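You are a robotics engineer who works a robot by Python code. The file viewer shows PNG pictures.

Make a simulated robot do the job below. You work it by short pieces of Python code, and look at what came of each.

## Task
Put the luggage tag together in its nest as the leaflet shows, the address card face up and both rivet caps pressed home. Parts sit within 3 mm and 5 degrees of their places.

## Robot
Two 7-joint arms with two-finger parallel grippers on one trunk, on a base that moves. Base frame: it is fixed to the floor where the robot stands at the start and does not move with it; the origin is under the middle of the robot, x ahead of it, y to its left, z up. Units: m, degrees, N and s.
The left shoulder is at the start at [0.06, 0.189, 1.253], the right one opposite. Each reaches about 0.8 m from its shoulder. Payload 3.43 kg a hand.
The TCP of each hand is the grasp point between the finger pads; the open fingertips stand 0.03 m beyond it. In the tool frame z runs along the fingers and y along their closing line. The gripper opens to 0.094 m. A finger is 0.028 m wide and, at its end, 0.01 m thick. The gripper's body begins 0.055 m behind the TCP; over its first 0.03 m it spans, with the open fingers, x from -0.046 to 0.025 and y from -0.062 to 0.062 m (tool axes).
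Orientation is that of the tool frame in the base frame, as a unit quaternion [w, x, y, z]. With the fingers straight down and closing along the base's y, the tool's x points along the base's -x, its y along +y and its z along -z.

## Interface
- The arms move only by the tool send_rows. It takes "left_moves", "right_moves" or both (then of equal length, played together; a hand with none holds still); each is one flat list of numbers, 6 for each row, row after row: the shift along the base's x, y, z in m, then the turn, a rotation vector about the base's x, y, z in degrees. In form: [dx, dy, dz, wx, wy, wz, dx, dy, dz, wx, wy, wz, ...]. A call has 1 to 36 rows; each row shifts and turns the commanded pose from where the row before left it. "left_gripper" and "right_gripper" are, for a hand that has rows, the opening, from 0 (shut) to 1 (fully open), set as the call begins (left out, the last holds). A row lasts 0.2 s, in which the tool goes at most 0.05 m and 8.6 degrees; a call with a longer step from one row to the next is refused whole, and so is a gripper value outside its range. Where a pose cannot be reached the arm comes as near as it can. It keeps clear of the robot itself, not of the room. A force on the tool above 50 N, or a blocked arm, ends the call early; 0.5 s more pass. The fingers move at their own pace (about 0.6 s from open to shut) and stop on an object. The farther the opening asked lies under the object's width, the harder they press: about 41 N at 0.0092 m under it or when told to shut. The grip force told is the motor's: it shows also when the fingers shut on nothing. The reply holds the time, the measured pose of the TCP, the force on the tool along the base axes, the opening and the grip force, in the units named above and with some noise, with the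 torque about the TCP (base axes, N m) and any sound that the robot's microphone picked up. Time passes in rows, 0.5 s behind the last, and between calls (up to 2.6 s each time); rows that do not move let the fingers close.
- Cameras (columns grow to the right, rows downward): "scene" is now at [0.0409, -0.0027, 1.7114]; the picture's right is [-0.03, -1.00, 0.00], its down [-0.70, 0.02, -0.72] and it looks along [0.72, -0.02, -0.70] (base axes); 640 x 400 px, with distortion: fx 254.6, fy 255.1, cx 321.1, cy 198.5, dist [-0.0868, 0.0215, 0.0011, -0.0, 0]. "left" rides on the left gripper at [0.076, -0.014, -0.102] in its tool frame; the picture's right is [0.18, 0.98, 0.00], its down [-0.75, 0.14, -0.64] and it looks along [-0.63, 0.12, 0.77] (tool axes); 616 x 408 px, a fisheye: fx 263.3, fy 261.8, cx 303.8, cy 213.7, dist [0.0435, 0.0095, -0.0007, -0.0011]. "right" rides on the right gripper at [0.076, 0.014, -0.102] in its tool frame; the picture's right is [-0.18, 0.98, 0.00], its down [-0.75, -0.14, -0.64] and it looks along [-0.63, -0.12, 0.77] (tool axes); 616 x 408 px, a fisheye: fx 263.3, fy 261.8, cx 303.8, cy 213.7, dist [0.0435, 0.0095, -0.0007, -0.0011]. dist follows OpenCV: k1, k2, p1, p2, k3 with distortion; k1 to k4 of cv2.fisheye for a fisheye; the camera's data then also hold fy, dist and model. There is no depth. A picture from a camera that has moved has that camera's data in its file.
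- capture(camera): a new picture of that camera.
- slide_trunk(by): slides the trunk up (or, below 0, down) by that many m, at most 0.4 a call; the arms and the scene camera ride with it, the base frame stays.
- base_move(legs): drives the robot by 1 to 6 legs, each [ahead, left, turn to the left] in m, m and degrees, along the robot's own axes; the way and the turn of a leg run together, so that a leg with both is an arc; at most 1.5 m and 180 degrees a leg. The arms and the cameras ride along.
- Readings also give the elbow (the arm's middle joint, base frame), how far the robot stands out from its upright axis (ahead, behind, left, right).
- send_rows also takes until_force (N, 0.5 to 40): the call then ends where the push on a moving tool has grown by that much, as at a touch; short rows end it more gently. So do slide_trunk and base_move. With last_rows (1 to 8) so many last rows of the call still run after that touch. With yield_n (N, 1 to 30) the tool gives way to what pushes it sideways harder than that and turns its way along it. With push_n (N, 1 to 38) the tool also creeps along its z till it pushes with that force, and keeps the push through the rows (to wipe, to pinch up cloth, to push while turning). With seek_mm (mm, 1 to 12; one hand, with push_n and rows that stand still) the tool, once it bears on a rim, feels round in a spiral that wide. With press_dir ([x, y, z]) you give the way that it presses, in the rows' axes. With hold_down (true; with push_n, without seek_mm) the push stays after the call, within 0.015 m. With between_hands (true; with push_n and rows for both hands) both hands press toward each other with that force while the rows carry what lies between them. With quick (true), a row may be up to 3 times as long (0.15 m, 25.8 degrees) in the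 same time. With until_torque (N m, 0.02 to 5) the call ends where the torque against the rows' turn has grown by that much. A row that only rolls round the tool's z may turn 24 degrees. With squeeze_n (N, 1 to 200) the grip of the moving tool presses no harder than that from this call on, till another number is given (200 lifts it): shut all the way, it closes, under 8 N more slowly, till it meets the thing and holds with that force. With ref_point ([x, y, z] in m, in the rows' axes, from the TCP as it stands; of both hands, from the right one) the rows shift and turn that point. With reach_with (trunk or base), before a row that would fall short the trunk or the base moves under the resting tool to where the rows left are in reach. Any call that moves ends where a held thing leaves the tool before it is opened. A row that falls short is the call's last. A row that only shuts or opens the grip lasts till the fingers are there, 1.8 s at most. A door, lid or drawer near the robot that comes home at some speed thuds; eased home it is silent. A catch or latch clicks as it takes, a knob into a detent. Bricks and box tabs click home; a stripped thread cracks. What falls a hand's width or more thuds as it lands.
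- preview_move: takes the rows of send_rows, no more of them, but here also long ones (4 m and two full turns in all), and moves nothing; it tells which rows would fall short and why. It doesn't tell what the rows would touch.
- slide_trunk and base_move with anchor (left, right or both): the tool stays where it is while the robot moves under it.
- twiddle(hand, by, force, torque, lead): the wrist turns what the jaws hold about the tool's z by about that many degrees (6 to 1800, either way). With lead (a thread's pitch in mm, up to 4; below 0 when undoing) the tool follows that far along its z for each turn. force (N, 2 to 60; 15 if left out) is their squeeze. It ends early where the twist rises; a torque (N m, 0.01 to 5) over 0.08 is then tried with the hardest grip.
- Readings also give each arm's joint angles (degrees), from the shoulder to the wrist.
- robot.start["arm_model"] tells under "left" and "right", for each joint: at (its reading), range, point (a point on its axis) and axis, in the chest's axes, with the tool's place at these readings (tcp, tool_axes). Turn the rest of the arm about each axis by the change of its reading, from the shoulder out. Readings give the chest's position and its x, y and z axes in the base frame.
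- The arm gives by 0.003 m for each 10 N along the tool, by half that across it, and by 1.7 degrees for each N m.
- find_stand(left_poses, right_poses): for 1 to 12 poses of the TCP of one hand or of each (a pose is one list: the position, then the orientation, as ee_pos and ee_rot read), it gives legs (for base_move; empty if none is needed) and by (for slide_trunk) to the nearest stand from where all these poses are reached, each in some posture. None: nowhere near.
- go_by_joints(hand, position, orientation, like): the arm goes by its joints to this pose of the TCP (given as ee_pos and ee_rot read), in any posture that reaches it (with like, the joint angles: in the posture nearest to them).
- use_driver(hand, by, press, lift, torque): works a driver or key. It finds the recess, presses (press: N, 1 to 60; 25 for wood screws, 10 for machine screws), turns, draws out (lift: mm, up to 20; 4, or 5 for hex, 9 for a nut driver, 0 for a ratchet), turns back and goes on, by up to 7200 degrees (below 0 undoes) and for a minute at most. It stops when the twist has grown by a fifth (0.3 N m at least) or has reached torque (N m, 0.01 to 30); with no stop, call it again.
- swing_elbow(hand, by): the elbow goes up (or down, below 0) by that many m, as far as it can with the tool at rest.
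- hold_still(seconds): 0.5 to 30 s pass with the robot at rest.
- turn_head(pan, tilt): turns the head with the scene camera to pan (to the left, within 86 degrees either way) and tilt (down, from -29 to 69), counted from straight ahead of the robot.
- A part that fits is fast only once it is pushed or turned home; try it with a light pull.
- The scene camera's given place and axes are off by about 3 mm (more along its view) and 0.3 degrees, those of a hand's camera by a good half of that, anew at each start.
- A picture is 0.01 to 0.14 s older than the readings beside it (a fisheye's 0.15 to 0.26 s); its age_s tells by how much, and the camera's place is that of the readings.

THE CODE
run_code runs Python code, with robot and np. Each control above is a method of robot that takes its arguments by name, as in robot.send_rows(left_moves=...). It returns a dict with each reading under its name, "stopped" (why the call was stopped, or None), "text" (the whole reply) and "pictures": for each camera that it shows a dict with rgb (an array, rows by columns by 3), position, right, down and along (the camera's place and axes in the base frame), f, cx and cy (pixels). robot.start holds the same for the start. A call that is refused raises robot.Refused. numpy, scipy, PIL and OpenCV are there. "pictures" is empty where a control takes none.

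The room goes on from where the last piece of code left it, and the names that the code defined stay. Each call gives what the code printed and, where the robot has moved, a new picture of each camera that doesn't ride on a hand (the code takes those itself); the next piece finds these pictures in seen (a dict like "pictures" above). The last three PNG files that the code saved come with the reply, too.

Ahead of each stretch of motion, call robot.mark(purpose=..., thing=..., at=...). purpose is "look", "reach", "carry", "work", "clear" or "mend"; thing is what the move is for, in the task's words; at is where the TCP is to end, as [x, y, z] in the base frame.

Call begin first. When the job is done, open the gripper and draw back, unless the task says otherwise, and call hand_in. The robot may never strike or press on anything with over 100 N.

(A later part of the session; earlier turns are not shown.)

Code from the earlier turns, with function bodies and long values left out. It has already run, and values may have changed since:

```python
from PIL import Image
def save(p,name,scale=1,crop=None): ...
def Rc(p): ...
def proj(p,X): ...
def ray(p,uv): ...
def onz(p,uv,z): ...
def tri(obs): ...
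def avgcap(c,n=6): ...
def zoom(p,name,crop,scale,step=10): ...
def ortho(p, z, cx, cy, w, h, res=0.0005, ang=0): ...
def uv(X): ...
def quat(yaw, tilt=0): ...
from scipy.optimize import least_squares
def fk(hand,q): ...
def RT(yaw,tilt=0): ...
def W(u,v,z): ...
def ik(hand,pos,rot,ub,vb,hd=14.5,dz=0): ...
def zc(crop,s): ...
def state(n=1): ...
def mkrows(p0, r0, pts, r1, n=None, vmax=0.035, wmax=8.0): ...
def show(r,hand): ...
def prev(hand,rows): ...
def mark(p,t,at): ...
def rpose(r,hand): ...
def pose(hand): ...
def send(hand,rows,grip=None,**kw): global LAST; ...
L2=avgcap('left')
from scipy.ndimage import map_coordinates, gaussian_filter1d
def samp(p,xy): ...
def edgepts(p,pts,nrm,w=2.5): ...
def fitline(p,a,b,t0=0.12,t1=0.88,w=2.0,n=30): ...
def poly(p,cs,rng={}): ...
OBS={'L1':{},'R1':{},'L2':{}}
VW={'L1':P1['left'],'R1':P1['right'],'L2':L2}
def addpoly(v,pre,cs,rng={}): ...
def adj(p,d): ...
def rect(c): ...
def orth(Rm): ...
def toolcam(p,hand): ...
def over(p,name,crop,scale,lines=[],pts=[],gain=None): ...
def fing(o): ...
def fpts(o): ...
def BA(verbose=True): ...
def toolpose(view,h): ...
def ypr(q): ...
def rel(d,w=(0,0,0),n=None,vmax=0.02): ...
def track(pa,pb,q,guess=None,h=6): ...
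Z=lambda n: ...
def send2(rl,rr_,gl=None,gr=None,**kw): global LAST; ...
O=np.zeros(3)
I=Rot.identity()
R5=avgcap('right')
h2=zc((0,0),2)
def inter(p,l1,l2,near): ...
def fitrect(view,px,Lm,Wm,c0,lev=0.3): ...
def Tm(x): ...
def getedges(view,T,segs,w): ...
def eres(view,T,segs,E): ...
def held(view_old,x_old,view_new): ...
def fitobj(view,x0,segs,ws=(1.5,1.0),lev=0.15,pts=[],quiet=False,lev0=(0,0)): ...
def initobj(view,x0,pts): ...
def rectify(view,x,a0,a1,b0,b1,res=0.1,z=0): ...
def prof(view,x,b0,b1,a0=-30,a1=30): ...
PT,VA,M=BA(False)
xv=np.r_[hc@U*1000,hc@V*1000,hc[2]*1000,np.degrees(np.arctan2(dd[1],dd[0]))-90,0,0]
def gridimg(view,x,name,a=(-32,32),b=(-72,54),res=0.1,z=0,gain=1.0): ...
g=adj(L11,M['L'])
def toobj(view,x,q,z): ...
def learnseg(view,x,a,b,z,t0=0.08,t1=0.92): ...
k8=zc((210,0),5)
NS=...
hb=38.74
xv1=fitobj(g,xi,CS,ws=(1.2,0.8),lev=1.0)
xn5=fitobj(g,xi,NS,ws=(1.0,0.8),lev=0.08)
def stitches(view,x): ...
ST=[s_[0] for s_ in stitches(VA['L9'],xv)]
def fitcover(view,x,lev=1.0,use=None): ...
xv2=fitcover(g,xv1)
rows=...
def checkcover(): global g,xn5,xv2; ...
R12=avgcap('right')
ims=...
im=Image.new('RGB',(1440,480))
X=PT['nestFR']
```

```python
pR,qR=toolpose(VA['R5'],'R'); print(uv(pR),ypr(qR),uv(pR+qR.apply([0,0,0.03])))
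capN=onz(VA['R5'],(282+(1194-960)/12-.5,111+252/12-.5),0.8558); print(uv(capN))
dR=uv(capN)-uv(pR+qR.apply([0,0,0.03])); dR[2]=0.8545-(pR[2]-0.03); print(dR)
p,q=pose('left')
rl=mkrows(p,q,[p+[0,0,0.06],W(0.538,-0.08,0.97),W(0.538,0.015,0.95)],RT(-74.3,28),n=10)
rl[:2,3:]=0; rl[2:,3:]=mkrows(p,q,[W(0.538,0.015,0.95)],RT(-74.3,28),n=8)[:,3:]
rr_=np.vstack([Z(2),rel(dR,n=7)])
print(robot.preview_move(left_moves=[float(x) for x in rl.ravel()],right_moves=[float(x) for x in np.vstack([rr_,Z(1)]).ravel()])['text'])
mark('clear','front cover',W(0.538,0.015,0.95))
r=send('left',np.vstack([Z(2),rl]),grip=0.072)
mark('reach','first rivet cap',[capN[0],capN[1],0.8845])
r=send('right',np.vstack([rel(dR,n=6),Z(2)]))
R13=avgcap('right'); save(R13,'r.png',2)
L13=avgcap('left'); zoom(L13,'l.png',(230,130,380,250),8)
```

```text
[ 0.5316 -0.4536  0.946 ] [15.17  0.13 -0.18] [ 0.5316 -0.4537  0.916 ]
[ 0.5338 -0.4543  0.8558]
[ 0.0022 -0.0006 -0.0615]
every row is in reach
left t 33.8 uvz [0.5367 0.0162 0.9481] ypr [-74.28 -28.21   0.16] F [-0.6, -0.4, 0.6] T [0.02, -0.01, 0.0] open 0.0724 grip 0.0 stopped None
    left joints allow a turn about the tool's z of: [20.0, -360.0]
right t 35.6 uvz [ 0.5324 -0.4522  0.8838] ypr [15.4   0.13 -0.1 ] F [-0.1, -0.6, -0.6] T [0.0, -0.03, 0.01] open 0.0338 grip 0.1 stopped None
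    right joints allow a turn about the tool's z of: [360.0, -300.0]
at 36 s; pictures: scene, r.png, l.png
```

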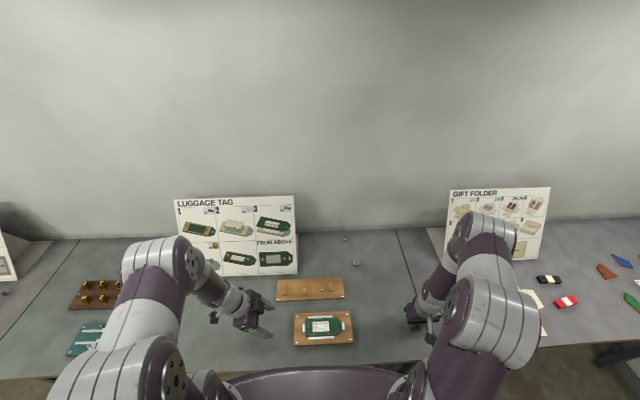

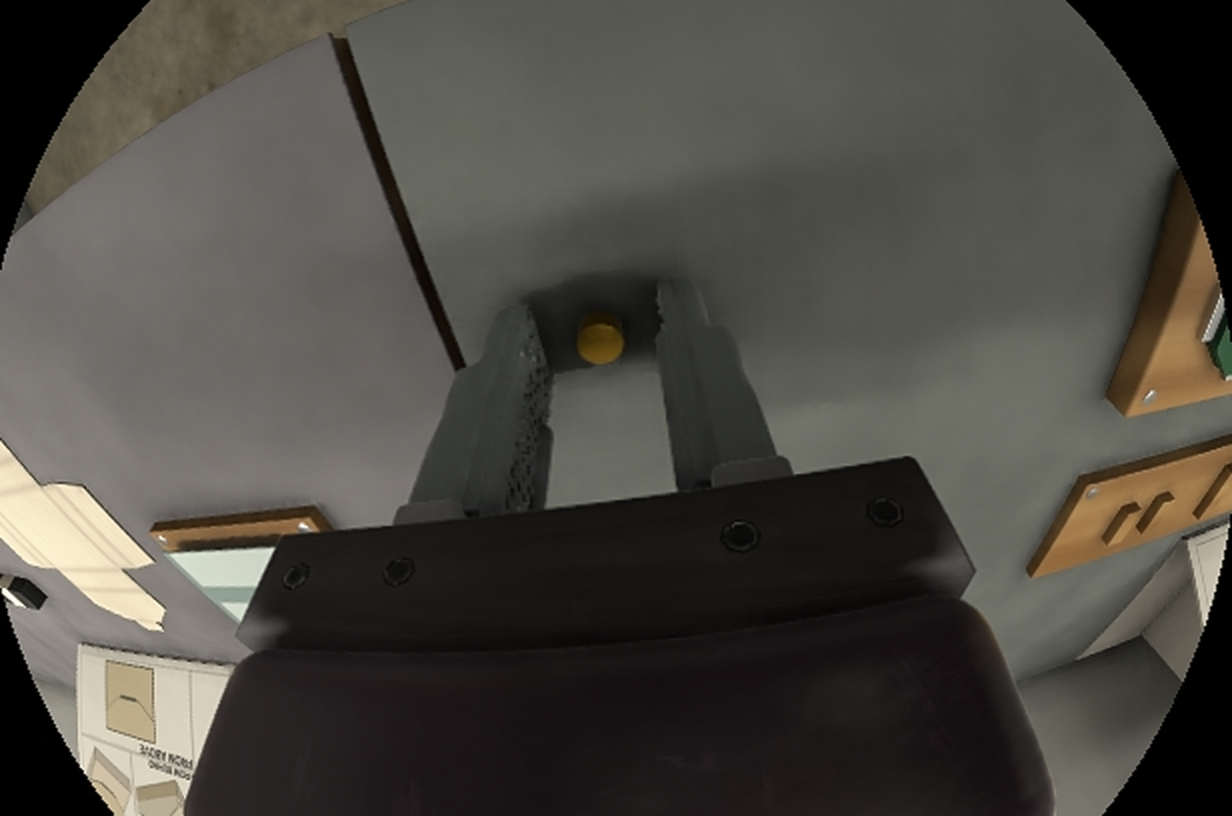

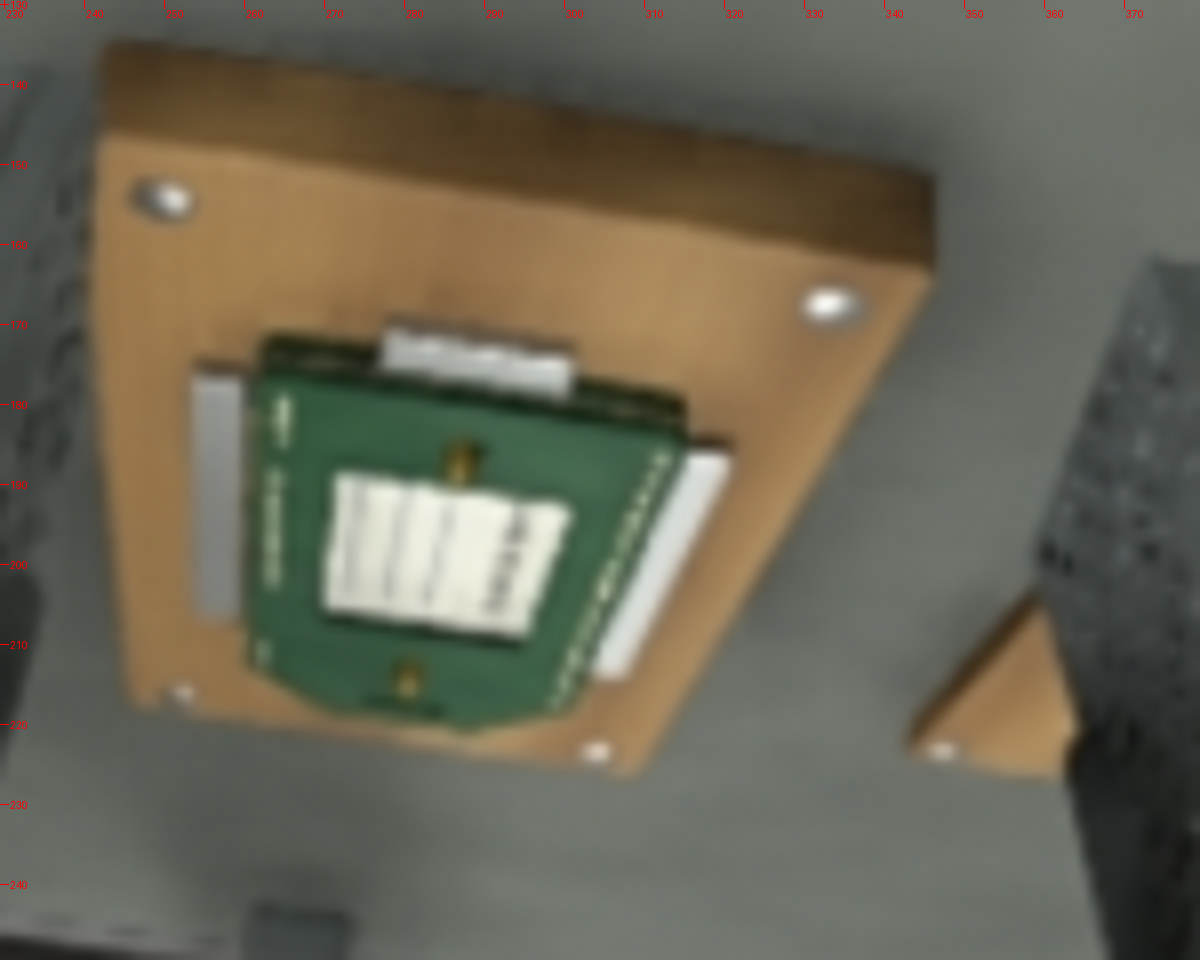

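```python
k12=zc((480,50),6)
VW['R13']=R13; OBS['R13']={'scrFR':h2(1149,396),'bscrR':h2(1092,492),'nestFR':h2(1127,417),'brdFR':h2(1037,577),'gs1':h2(304,527),'gs2':h2(162,538),'capN':h2(600,338.5)}
OBS['R5'].update({'nestFR':k12(253,724),'brdFR':k12(79,1214),'gs1':h2(352,438),'gs2':h2(216,462),'scrFR':k12(311,669),'scrNR':k12(426,181),'bscrR':k12(208,950),'capN':(301.0,131.5)})
PT,VA,M=BA(False)
print({k:np.round(proj(VA['R13'],PT[k])[0]-q,1) for k,q in OBS['R13'].items()})
pR,qR=toolpose(VA['R13'],'R'); print(uv(pR),ypr(qR),uv(pR+qR.apply([0,0,0.03])),uv(PT['capN']),uv(PT['nestFR']),uv(PT['brdFR']))
def circ(c,rad,n=40): t=np.linspace(0,2*np.pi,n); return np.array(c)+rad*np.stack([np.cos(t),np.sin(t),0*t],1)
c=onz(VA['R13'],OBS['R13']['capN'],0.8555); print(uv(c))
ls=[circ([c[0],c[1],z],0.0065) for z in (0.8515,0.8595)]
a=over(VA['R13'],None,(275,145,325,195),14,ls,gain=(10,130)); b=over(VA['R5'],None,(276,106,326,156),14,ls)
im=Image.new('RGB',(1400,700)); im.paste(a,(0,0)); im.paste(b,(700,0)); im.save('caps.png')
```

```text
{'L': array([-0.8795, -0.818 ,  0.6466, -0.1205,  0.0776, -0.067 ]), 'R': array([ 2.6204,  1.0248,  2.533 , -0.0205, -0.1535,  0.1395])} [ 0.7777 -0.2514]
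{'L1': [1.03, -0.03, -1.83, -0.06, 0.02, 0.1], 'R1': [0.58, -0.26, -2.17, 0.03, -0.01, -0.01], 'L2': [-0.28, -0.04, 1.31, 0.01, -0.04, 0.01], 'L3b': [-0.2, -1.13, -0.01, 0.05, -0.01, -0.07], 'L5': [0.13, 0.16, 0.3, -0.03, 0.14, -0.02], 'R5': [0.12, 1.28, 0.28, -0.05, -0.02, 0.03], 'L9': [-0.21, 1.08, 0.77, -0.03, -0.01, -0.0], 'R13': [0.18, 0.58, 1.2, -0.02, -0.03, 0.15]}
{'scrFR': array([0.3, 0.2]), 'bscrR': array([ 0.1, -0.3]), 'nestFR': array([-0.2, -0. ]), 'brdFR': array([-2.3,  0.5]), 'gs1': array([0., 0.]), 'gs2': array([0.1, 0.1]), 'capN': array([ 0.1, -0.2])}
[ 0.5323 -0.4535  0.8852] [15.22  0.24 -0.14] [ 0.5321 -0.4536  0.8552] [ 0.5337 -0.4542  0.8538] [ 0.5886 -0.2482  0.8649] [ 0.7185 -0.236   0.8568]
[ 0.5329 -0.4541  0.8555]
at 36 s; pictures: caps.png
```

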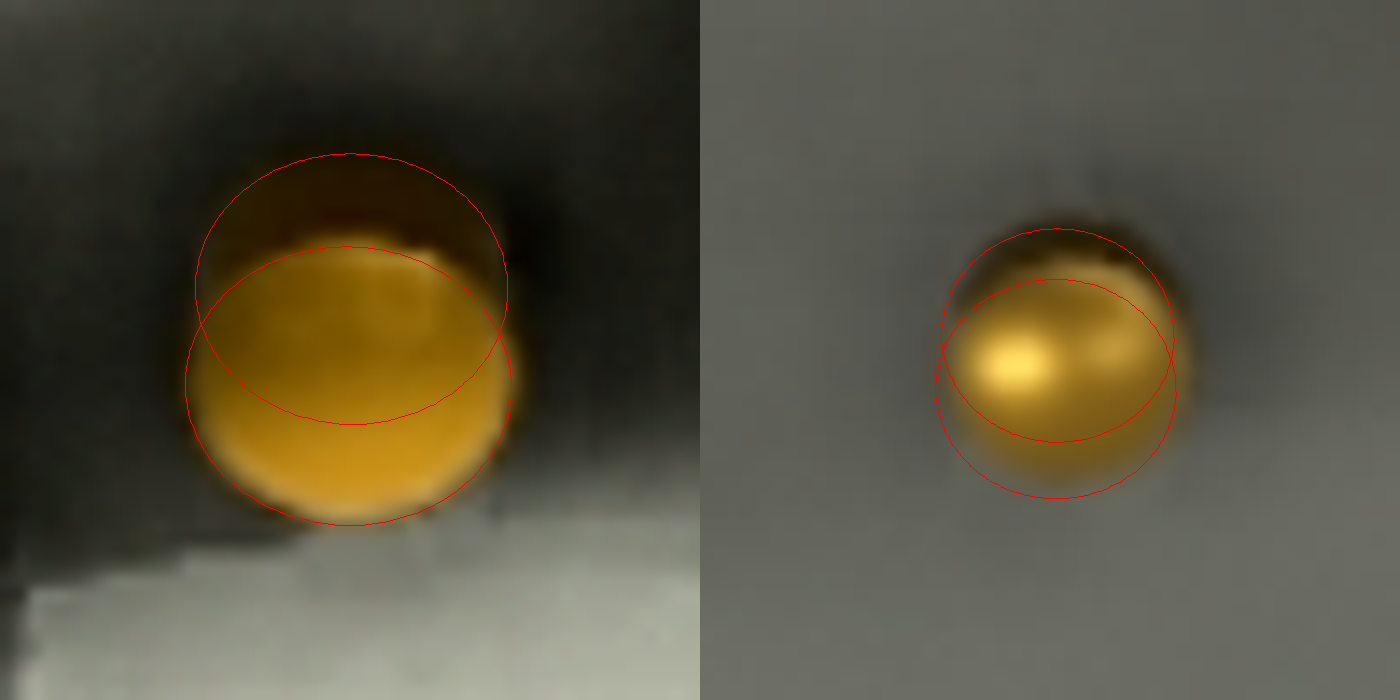

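```python
r=send('right',np.vstack([rel((0.001,-0.0005,-0.002),n=1),Z(6)]),grip=0.0,squeeze_n=35)
R14=avgcap('right'); gR=adj(R14,M['R'])
over(gR,'r.png',(250,120,350,220),10,gain=(10,130))
```

```text
right t 37.1 uvz [ 0.534  -0.4552  0.8819] ypr [15.4   0.36 -0.07] F [-0.1, 0.3, 0.0] T [-0.01, 0.01, -0.02] open 0.0117 grip 32.6 stopped None
    right joints allow a turn about the tool's z of: [360.0, -300.0]
at 37 s; pictures: scene, r.png
```

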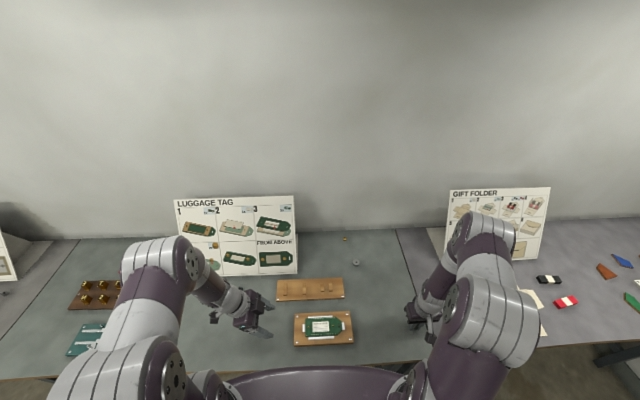

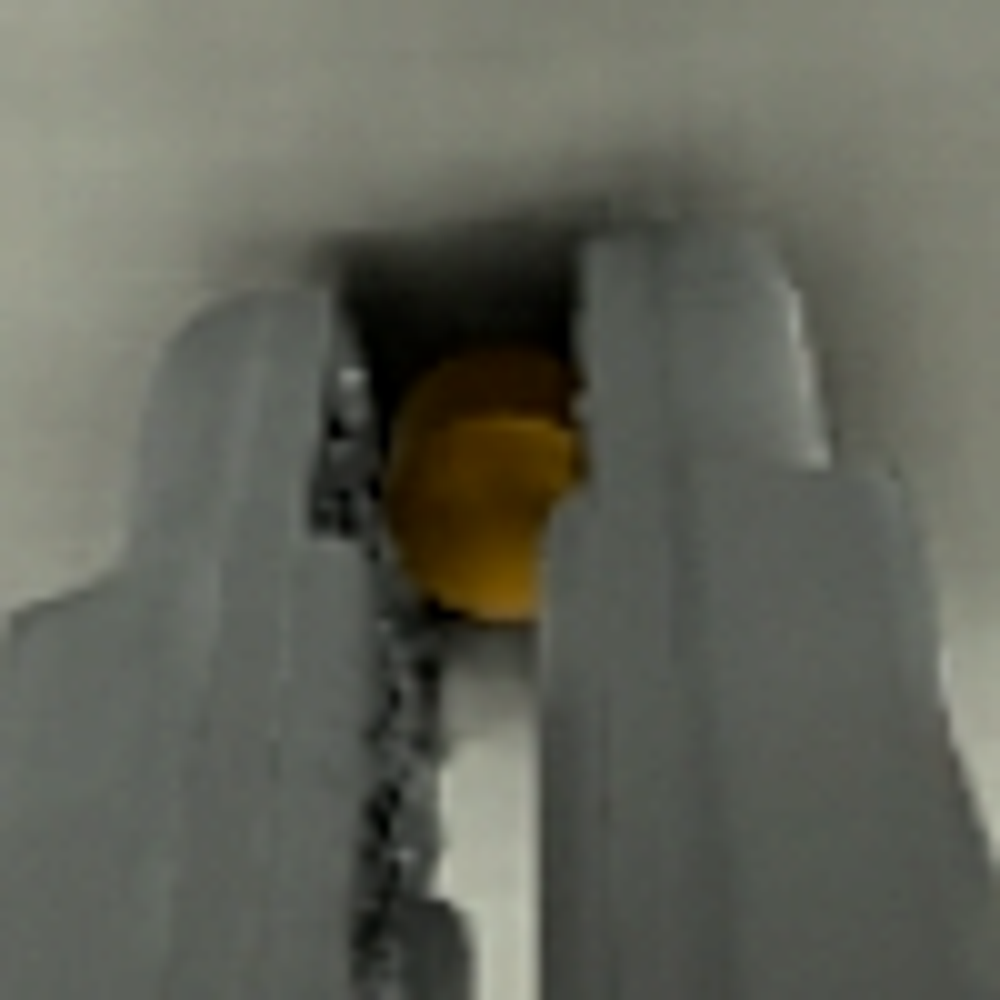

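```python
d=np.array([0.0043,0.3432,0.035])
rows=mkrows(O,I,[W(0,0,0.075),W(d[0],d[1],0.095),W(*d)],None,n=15); prev('right',rows)
mark('carry','first rivet cap',W(0.5376,-0.111,0.905))
r=send('right',np.vstack([rows,Z(2)])); print(r['right_joint angles'])
R15=avgcap('right'); gR=adj(R15,M['R']); zoom(R15,'r.png',(90,60,410,260),4)
L15=avgcap('left'); zoom(L15,'l.png',(230,130,380,250),8)
```

```text
every row is in reach
right t 41.4 uvz [ 0.5379 -0.1104  0.918 ] ypr [15.4   0.36 -0.07] F [-0.6, -1.5, -0.4] T [0.02, -0.02, 0.03] open 0.0117 grip 32.6 stopped None
    right joints allow a turn about the tool's z of: [130.0, -210.0]
[-39.0, 33.2, 44.4, 91.4, 0.8, 11.2, 37.3]
at 41 s; pictures: scene, r.png, l.png
```

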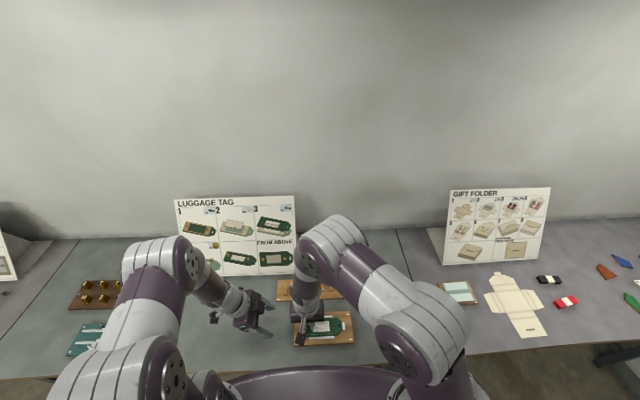

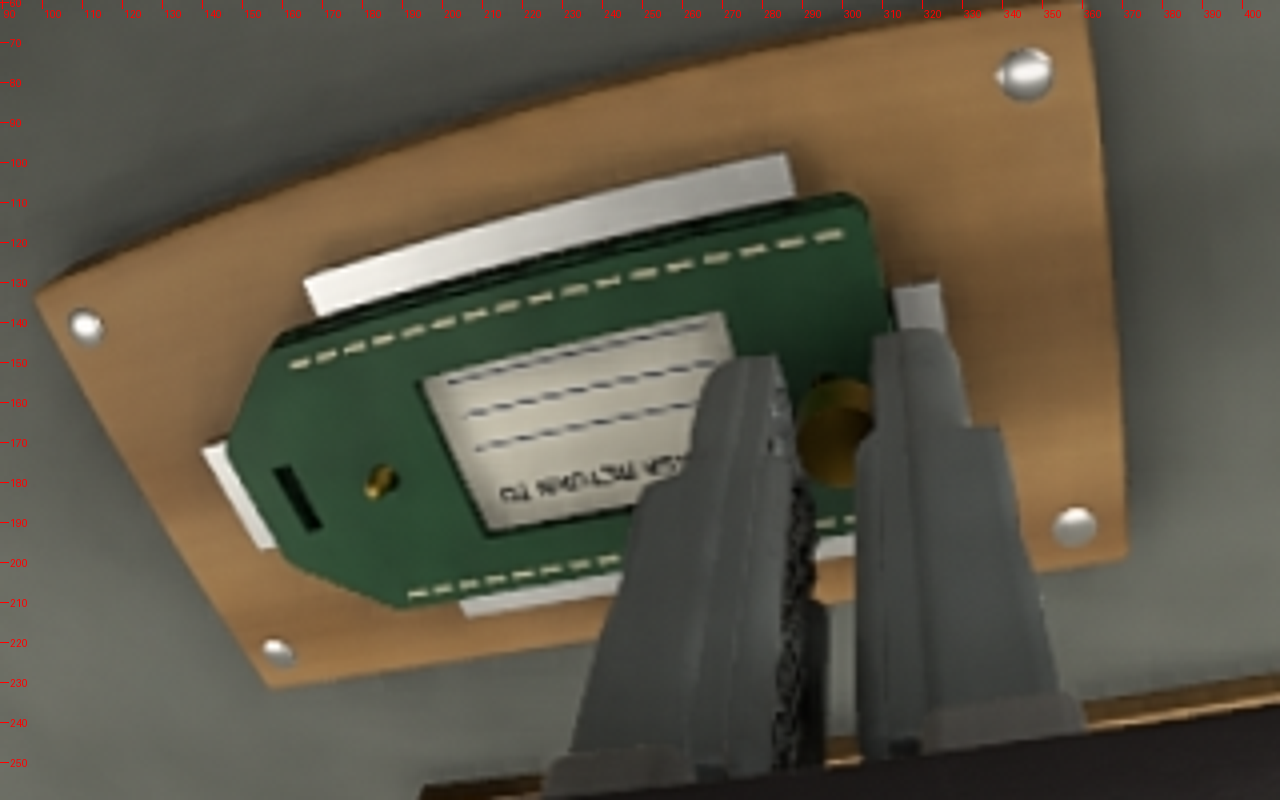

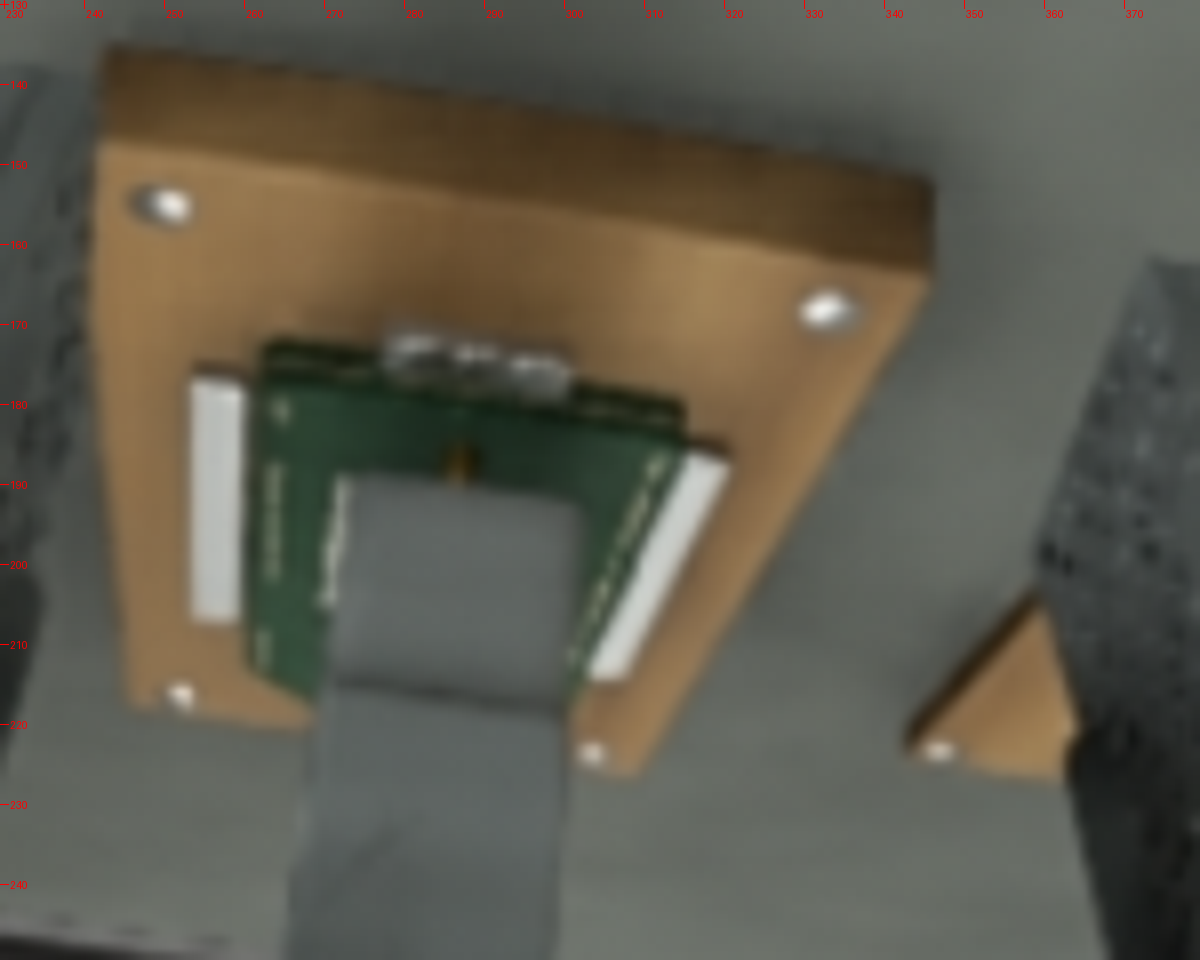

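```python
k15=zc((90,60),4); k13=zc((230,130),8)
xi=initobj(gR,[538.5,-150,873.5,15.6,0,0],[(ST[17],k15(829,235)),(ST[33],k15(299,364)),(ST[16],k15(417,594)),(ST[9],k15(609,561))])
USE=list(range(10,34))
xk=fitcover(gR,xi,lev=0.15,use=USE)
pR,qR=toolpose(gR,'R'); tip=pR+qR.apply([0,0,0.03]); print('tip',uv(tip),ypr(qR))
# cap in the tool frame, from the grasp picture (standing on the table)
g14=adj(R14,M['R']); p14,q14=toolpose(g14,'R'); print('tip at grasp',uv(p14+q14.apply([0,0,0.03])))
k14=zc((250,120),10); tc=adj(toolcam(L2,'right'),M['R'])
def capt(px,zt): v=ray(tc,px); return tc['position']+v*(zt-tc['position'][2])/v[2]
for zt in (0.0235,0.0245): print('cap top centre in tool',capt(k14(503,517),zt))
CAP=capt(k14(503,517),0.0243)
cw_=pR+qR.apply(CAP); print('cap',uv(cw_),'hole',uv(Tm(xk)([[0,hb,0]])[0]))
print('right post tip in cover frame',toobj(gR,xk,k15(374,490),4.6), 'hole',toobj(gR,xk,k15(385,478),0))
gL=adj(L13,M['L'])
xl=initobj(gL,xk,[((-15.96,25.8,0),k13(335,469)),((15.96,25.8,0),k13(574,503)),((15.96,-25.8,0),k13(521,651)),((-15.96,-25.8,0),k13(321,622))]); print(xl)
for q,b in [((458,478),hb),((407,689),-hb)]:
    o=toobj(gL,xl,k13(*q),0);o2=toobj(gL,xl,k13(*q),5); t=(b-o[1])/(o2[1]-o[1]); print('post',o+t*(o2-o))
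for q in [(349,480),(582,510)]:
    q=np.array(k13(*q))-[-0.2,0.4]; o=toobj(gL,xl,q,0);o2=toobj(gL,xl,q,5); t=(hb+13-o[1])/(o2[1]-o[1]); print('finger corner',o+t*(o2-o))
over(gR,'r.png',(250,120,350,220),10,[circ(cw_,0.0065),circ(cw_-[0,0,0.0075],0.0065),circ(Tm(xk)([[0,hb,0]])[0],0.0025)],gain=(5,110))
```

```text
cover [ 537.33 -150.48  874.48   15.52    0.1    -0.13] rms px 0.18
tip [ 0.5371 -0.1098  0.8874] [15.35  0.37 -0.18]
tip at grasp [ 0.5336 -0.4532  0.8537]
cap top centre in tool [0.0012 0.0002 0.0235]
cap top centre in tool [0.0006 0.0001 0.0245]
cap [ 0.5364 -0.1097  0.8931] hole [ 0.5366 -0.1117  0.8744]
right post tip in cover frame [ -0.6432 -38.815    4.6   ] hole [ -0.0763 -38.8045   0.    ]
[ 536.9059 -143.1599  874.8626   15.9671    0.0011   -0.0683]
post [-0.2877 38.74    5.1931]
post [ -0.733  -38.74     4.2151]
finger corner [-13.4351  51.74    13.7554]
finger corner [14.36   51.74   13.2238]
at 41 s; pictures: r.png
```

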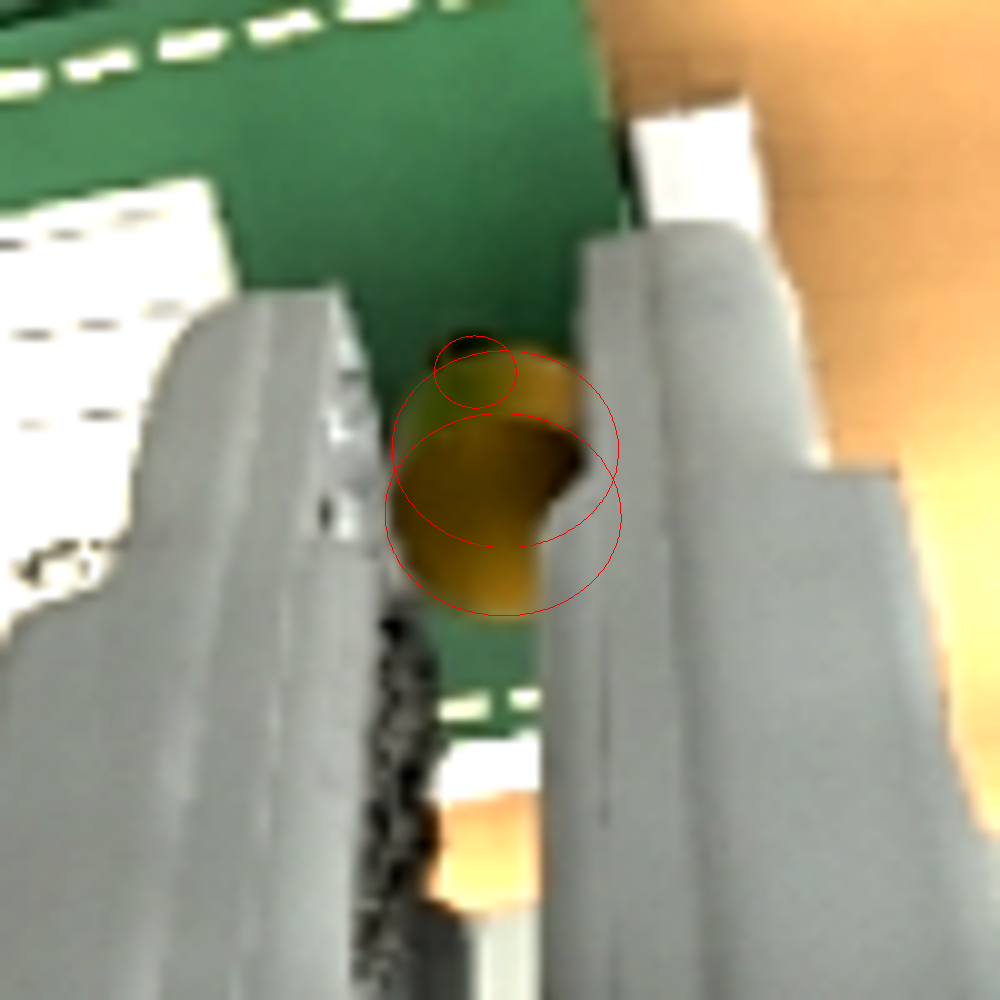

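```python
r=send('right',np.vstack([rel((-0.0001,-0.0021,-0.004),n=2),Z(1)]))
def checkcap(b,a=-0.3,use=USE):
    global gR,xk
    gR=adj(avgcap('right'),M['R']); best=None
    # coarse search for the stitch rows, then the fine fit
    im=gR['rgb'][...,0].astype(float); P_=np.array(ST)[use]
    for du in np.arange(-3,3.1,0.5):
        for dv in np.arange(-2.5,2.6,0.5):
            x=np.array([537.6+du,-150.2+dv,874.2,15.55,0,0]); q=proj(gR,Tm(x)(P_)); sc=map_coordinates(im,[q[:,1],q[:,0]],order=1).sum()
            if best is None or sc>best[0]: best=(sc,x)
    xk=fitcover(gR,best[1],lev=0.15,use=use)
    pR,qR=toolpose(gR,'R'); cw_=pR+qR.apply(CAP); post=Tm(xk)([[a,b,0]])[0]
    print('post - cap top (mm)',np.round(uv((post-cw_)*1000),2),'tip over cover',round(((pR+qR.apply([0,0,0.03]))[2]-post[2])*1000,2))
    over(gR,'r.png',(230,100,370,230),7,[circ(cw_,0.0065),circ(Tm(xk)([[0,b,0]])[0],0.0025)],Tm(xk)(P_),gain=(5,150))
    zoom(avgcap('left'),'l.png',(230,130,380,250),8)
checkcap(hb)
```

```text
right t 42.1 uvz [ 0.5365 -0.1126  0.9128] ypr [15.4   0.36 -0.07] F [-0.5, -0.3, -0.9] T [0.0, 0.0, -0.03] open 0.0117 grip 32.5 stopped None
    right joints allow a turn about the tool's z of: [130.0, -210.0]
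cover [ 537.22 -149.44  874.54   15.55    0.2     0.  ] rms px 0.16
post - cap top (mm) [  0.     1.05 -15.47] tip over cover 9.77
at 42 s; pictures: scene, r.png, l.png
```

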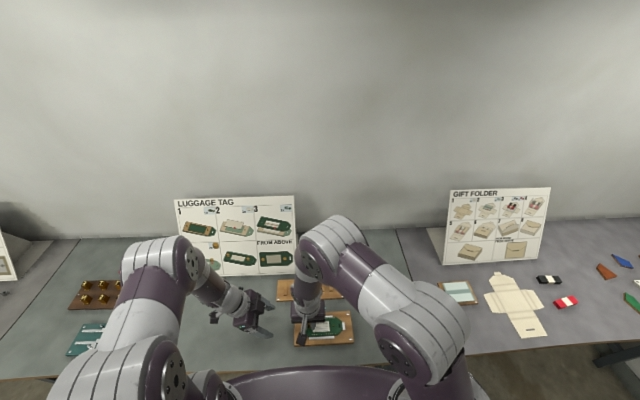

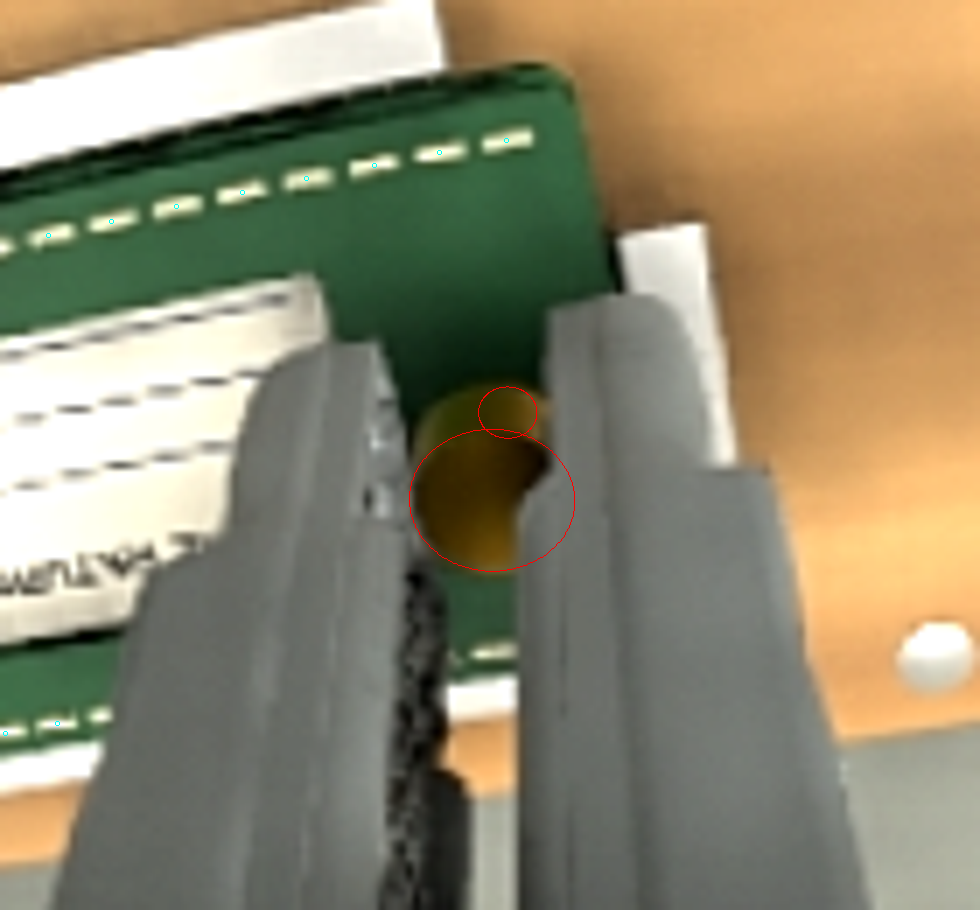

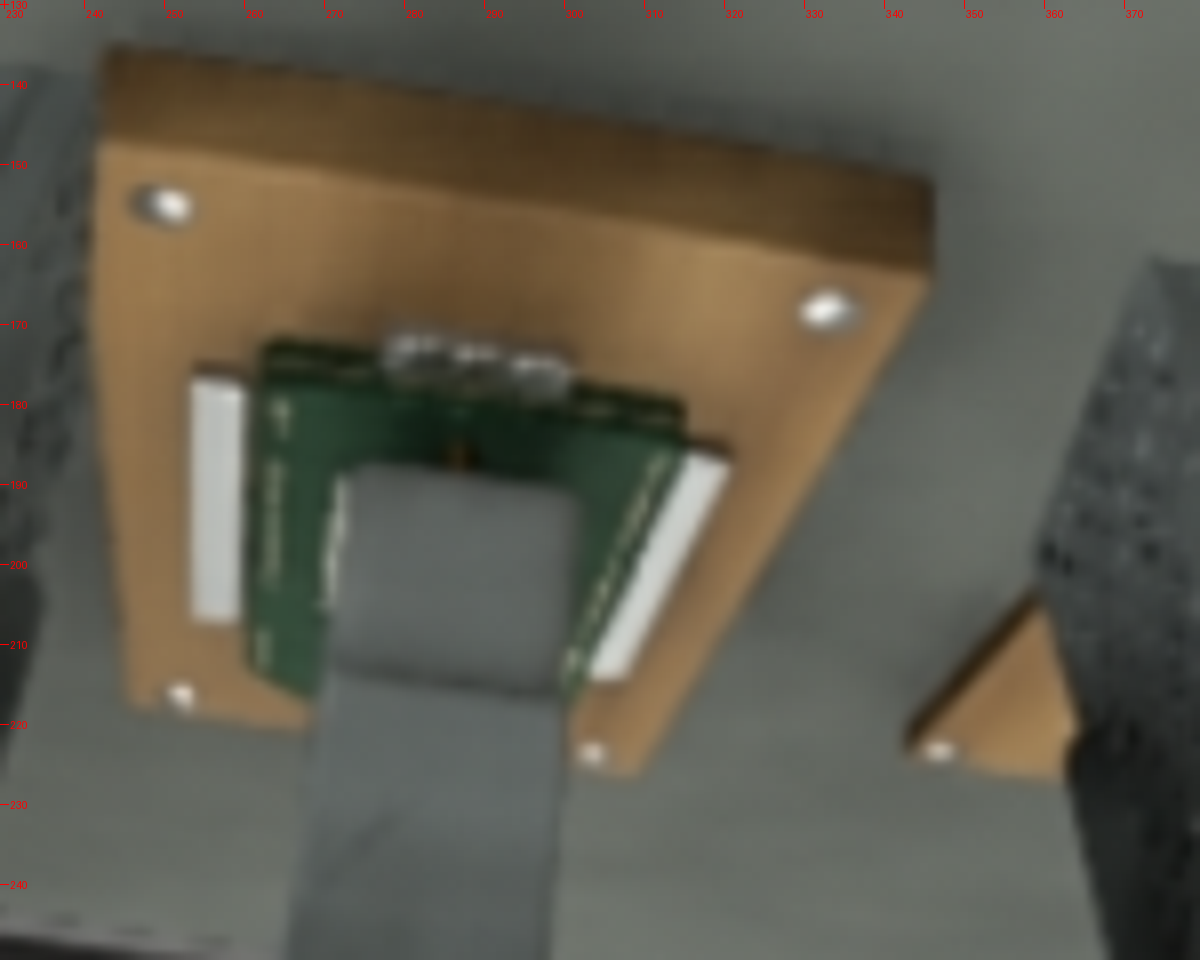

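```python
rows=np.vstack([rel((0,0.0008,-0.0005),n=1),np.tile([0,0,-0.0008,0,0,0],(9,1))])
r=send('right',rows,until_force=4.0)
r=robot.hold_still(seconds=0.5); LAST=r; show(r,'right')
checkcap(hb)
```

```text
right t 44.7 uvz [ 0.5375 -0.1128  0.9067] ypr [15.4   0.36 -0.07] F [0.4, 0.1, -1.1] T [0.02, -0.02, -0.03] open 0.0117 grip 33.0 stopped stopped in row 10 (right hand): the force on the tool changed by as much as was asked; the commanded pose now lies on the row's line, as far along as the tool got
    right joints allow a turn about the tool's z of: [130.0, -210.0]
    stopped in row 10 (right hand): the force on the tool changed by as much as was asked; the commanded pose now lies on the row's line, as far along as the tool got
right t 45.2 uvz [ 0.5375 -0.113   0.907 ] ypr [15.4   0.34  0.05] F [-0.7, 2.5, 0.5] T [0.08, 0.01, 0.01] open 0.0117 grip 32.8 stopped None
cover [ 536.96 -149.07  875.66   15.49    0.13   -0.01] rms px 0.18
post - cap top (mm) [-0.39  0.96 -8.89] tip over cover 3.18
at 45 s; pictures: scene, r.png, l.png
```

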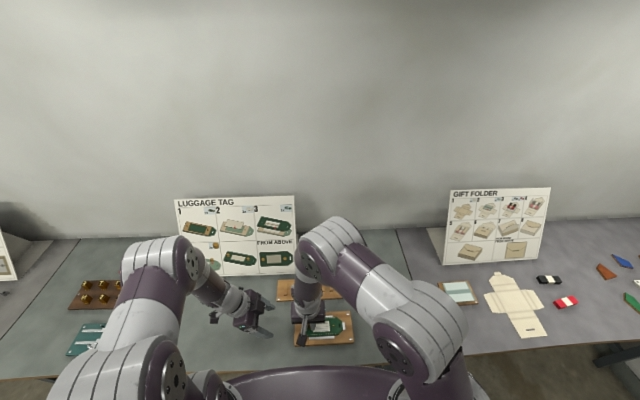

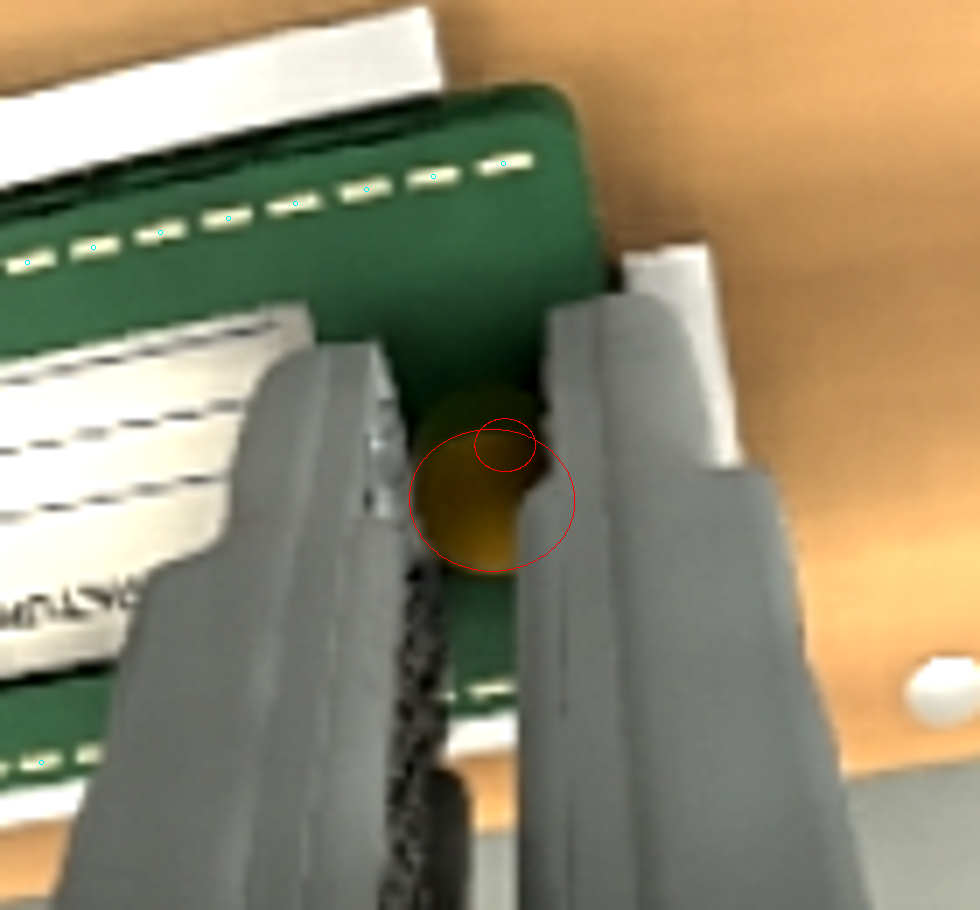

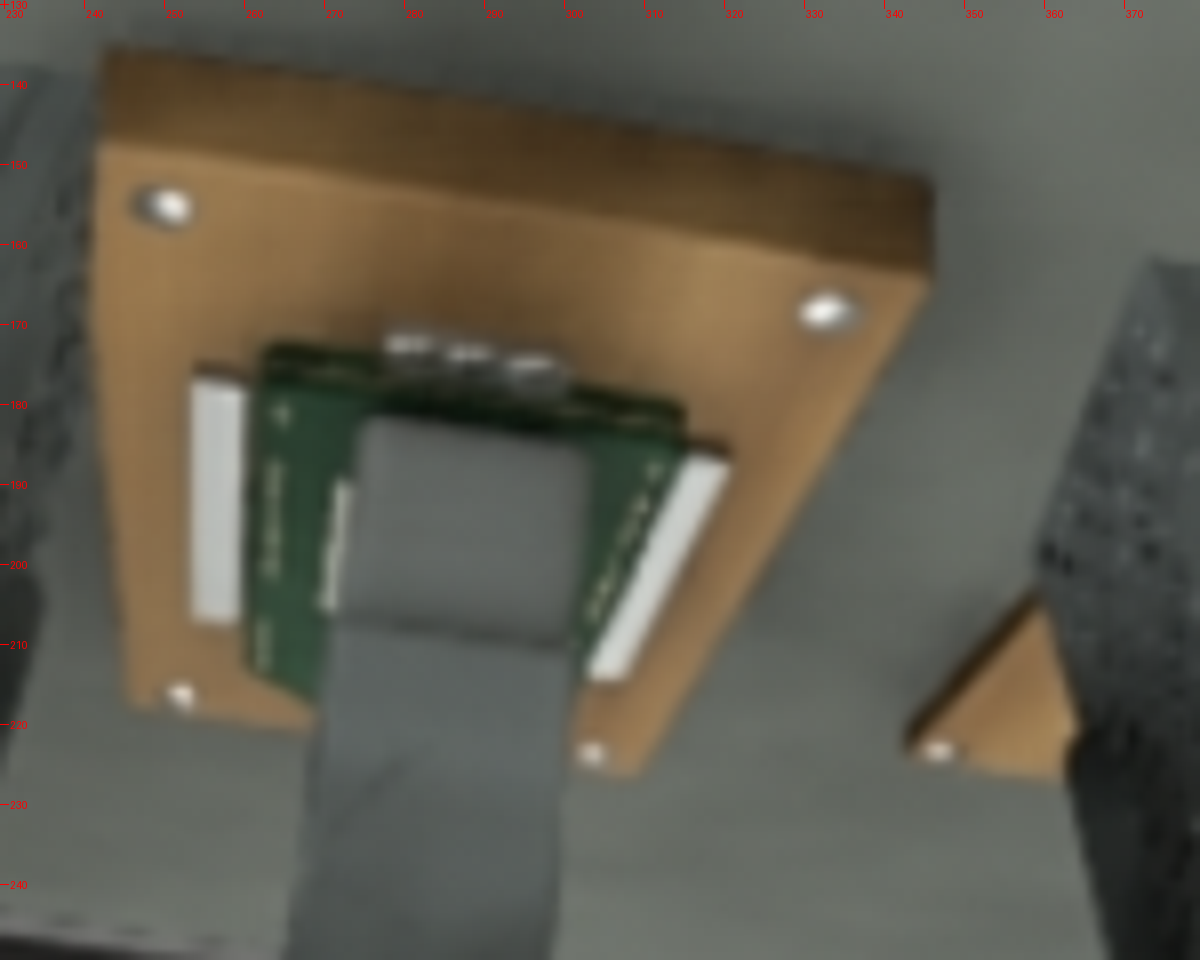

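```python
mark('work','first rivet cap',W(0.5376,-0.112,0.905))
r=send('right',np.vstack([rel((-0.0001,0.0005,0),n=1),Z(7)]),push_n=25); print(r['text'])
checkcap(hb)
```

```text
right t 47.0 uvz [ 0.5378 -0.1123  0.9035] ypr [15.4   0.23  0.03] F [-0.8, -1.2, 24.7] T [-0.02, 0.04, 0.05] open 0.0117 grip 33.2 stopped None
    right joints allow a turn about the tool's z of: [130.0, -210.0]
    heard: snap
time_s: 47.0
left_ee_pos: [0.5145, 0.1504, 0.9483]
left_ee_rot: [0.194, 0.586, 0.773, -0.146]
left_contact_force: [-0.7, 0.4, -0.6]
left_mean force: [-0.1, 0.05, 0.04]
left_wrist_torque: [-0.01, -0.03, 0.0]
left_opening: 0.0724
left_gripper_force: 0.1
left_joint angles: [12.4, 1.8, 84.2, 80.7, 57.9, 33.1, -155.7]
left_elbow: [0.4021, 0.1995, 1.3849]
right_ee_pos: [0.5488, 0.0259, 0.9035]
right_ee_rot: [-0.002, -0.134, 0.991, 0.0]
right_contact_force: [-0.8, -1.2, 24.7]
right_mean force: [-0.95, 0.14, 22.27]
right_wrist_torque: [-0.02, 0.04, 0.05]
right_opening: 0.0117
right_gripper_force: 33.2
right_joint angles: [-38.6, 35.7, 44.9, 89.7, 1.0, 9.8, 36.7]
right_elbow: [0.5017, -0.0367, 1.3693]
right joints allow a turn about the tool's z of: [130.0, -210.0]
trunk travel left (down, up): [-0.821, 0.169]
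robot x, y, heading: [0.2423, -0.0766, 14.1]
stands out: [0.373, 0.255, 0.304, 0.28]
chest position: [0.2426, -0.0727, 1.249]
chest axes: [[0.9684, 0.2495, 0.0004], [-0.2495, 0.9684, -0.0008], [-0.0006, 0.0006, 1.0]]
head pan, tilt: [-2.0, 43.5]
heard: snap
cover [ 537.   -149.16  875.01   15.54    0.14   -0.05] rms px 0.17
post - cap top (mm) [-0.37  0.47 -5.27] tip over cover -0.43
at 47 s; pictures: scene, r.png, l.png
```

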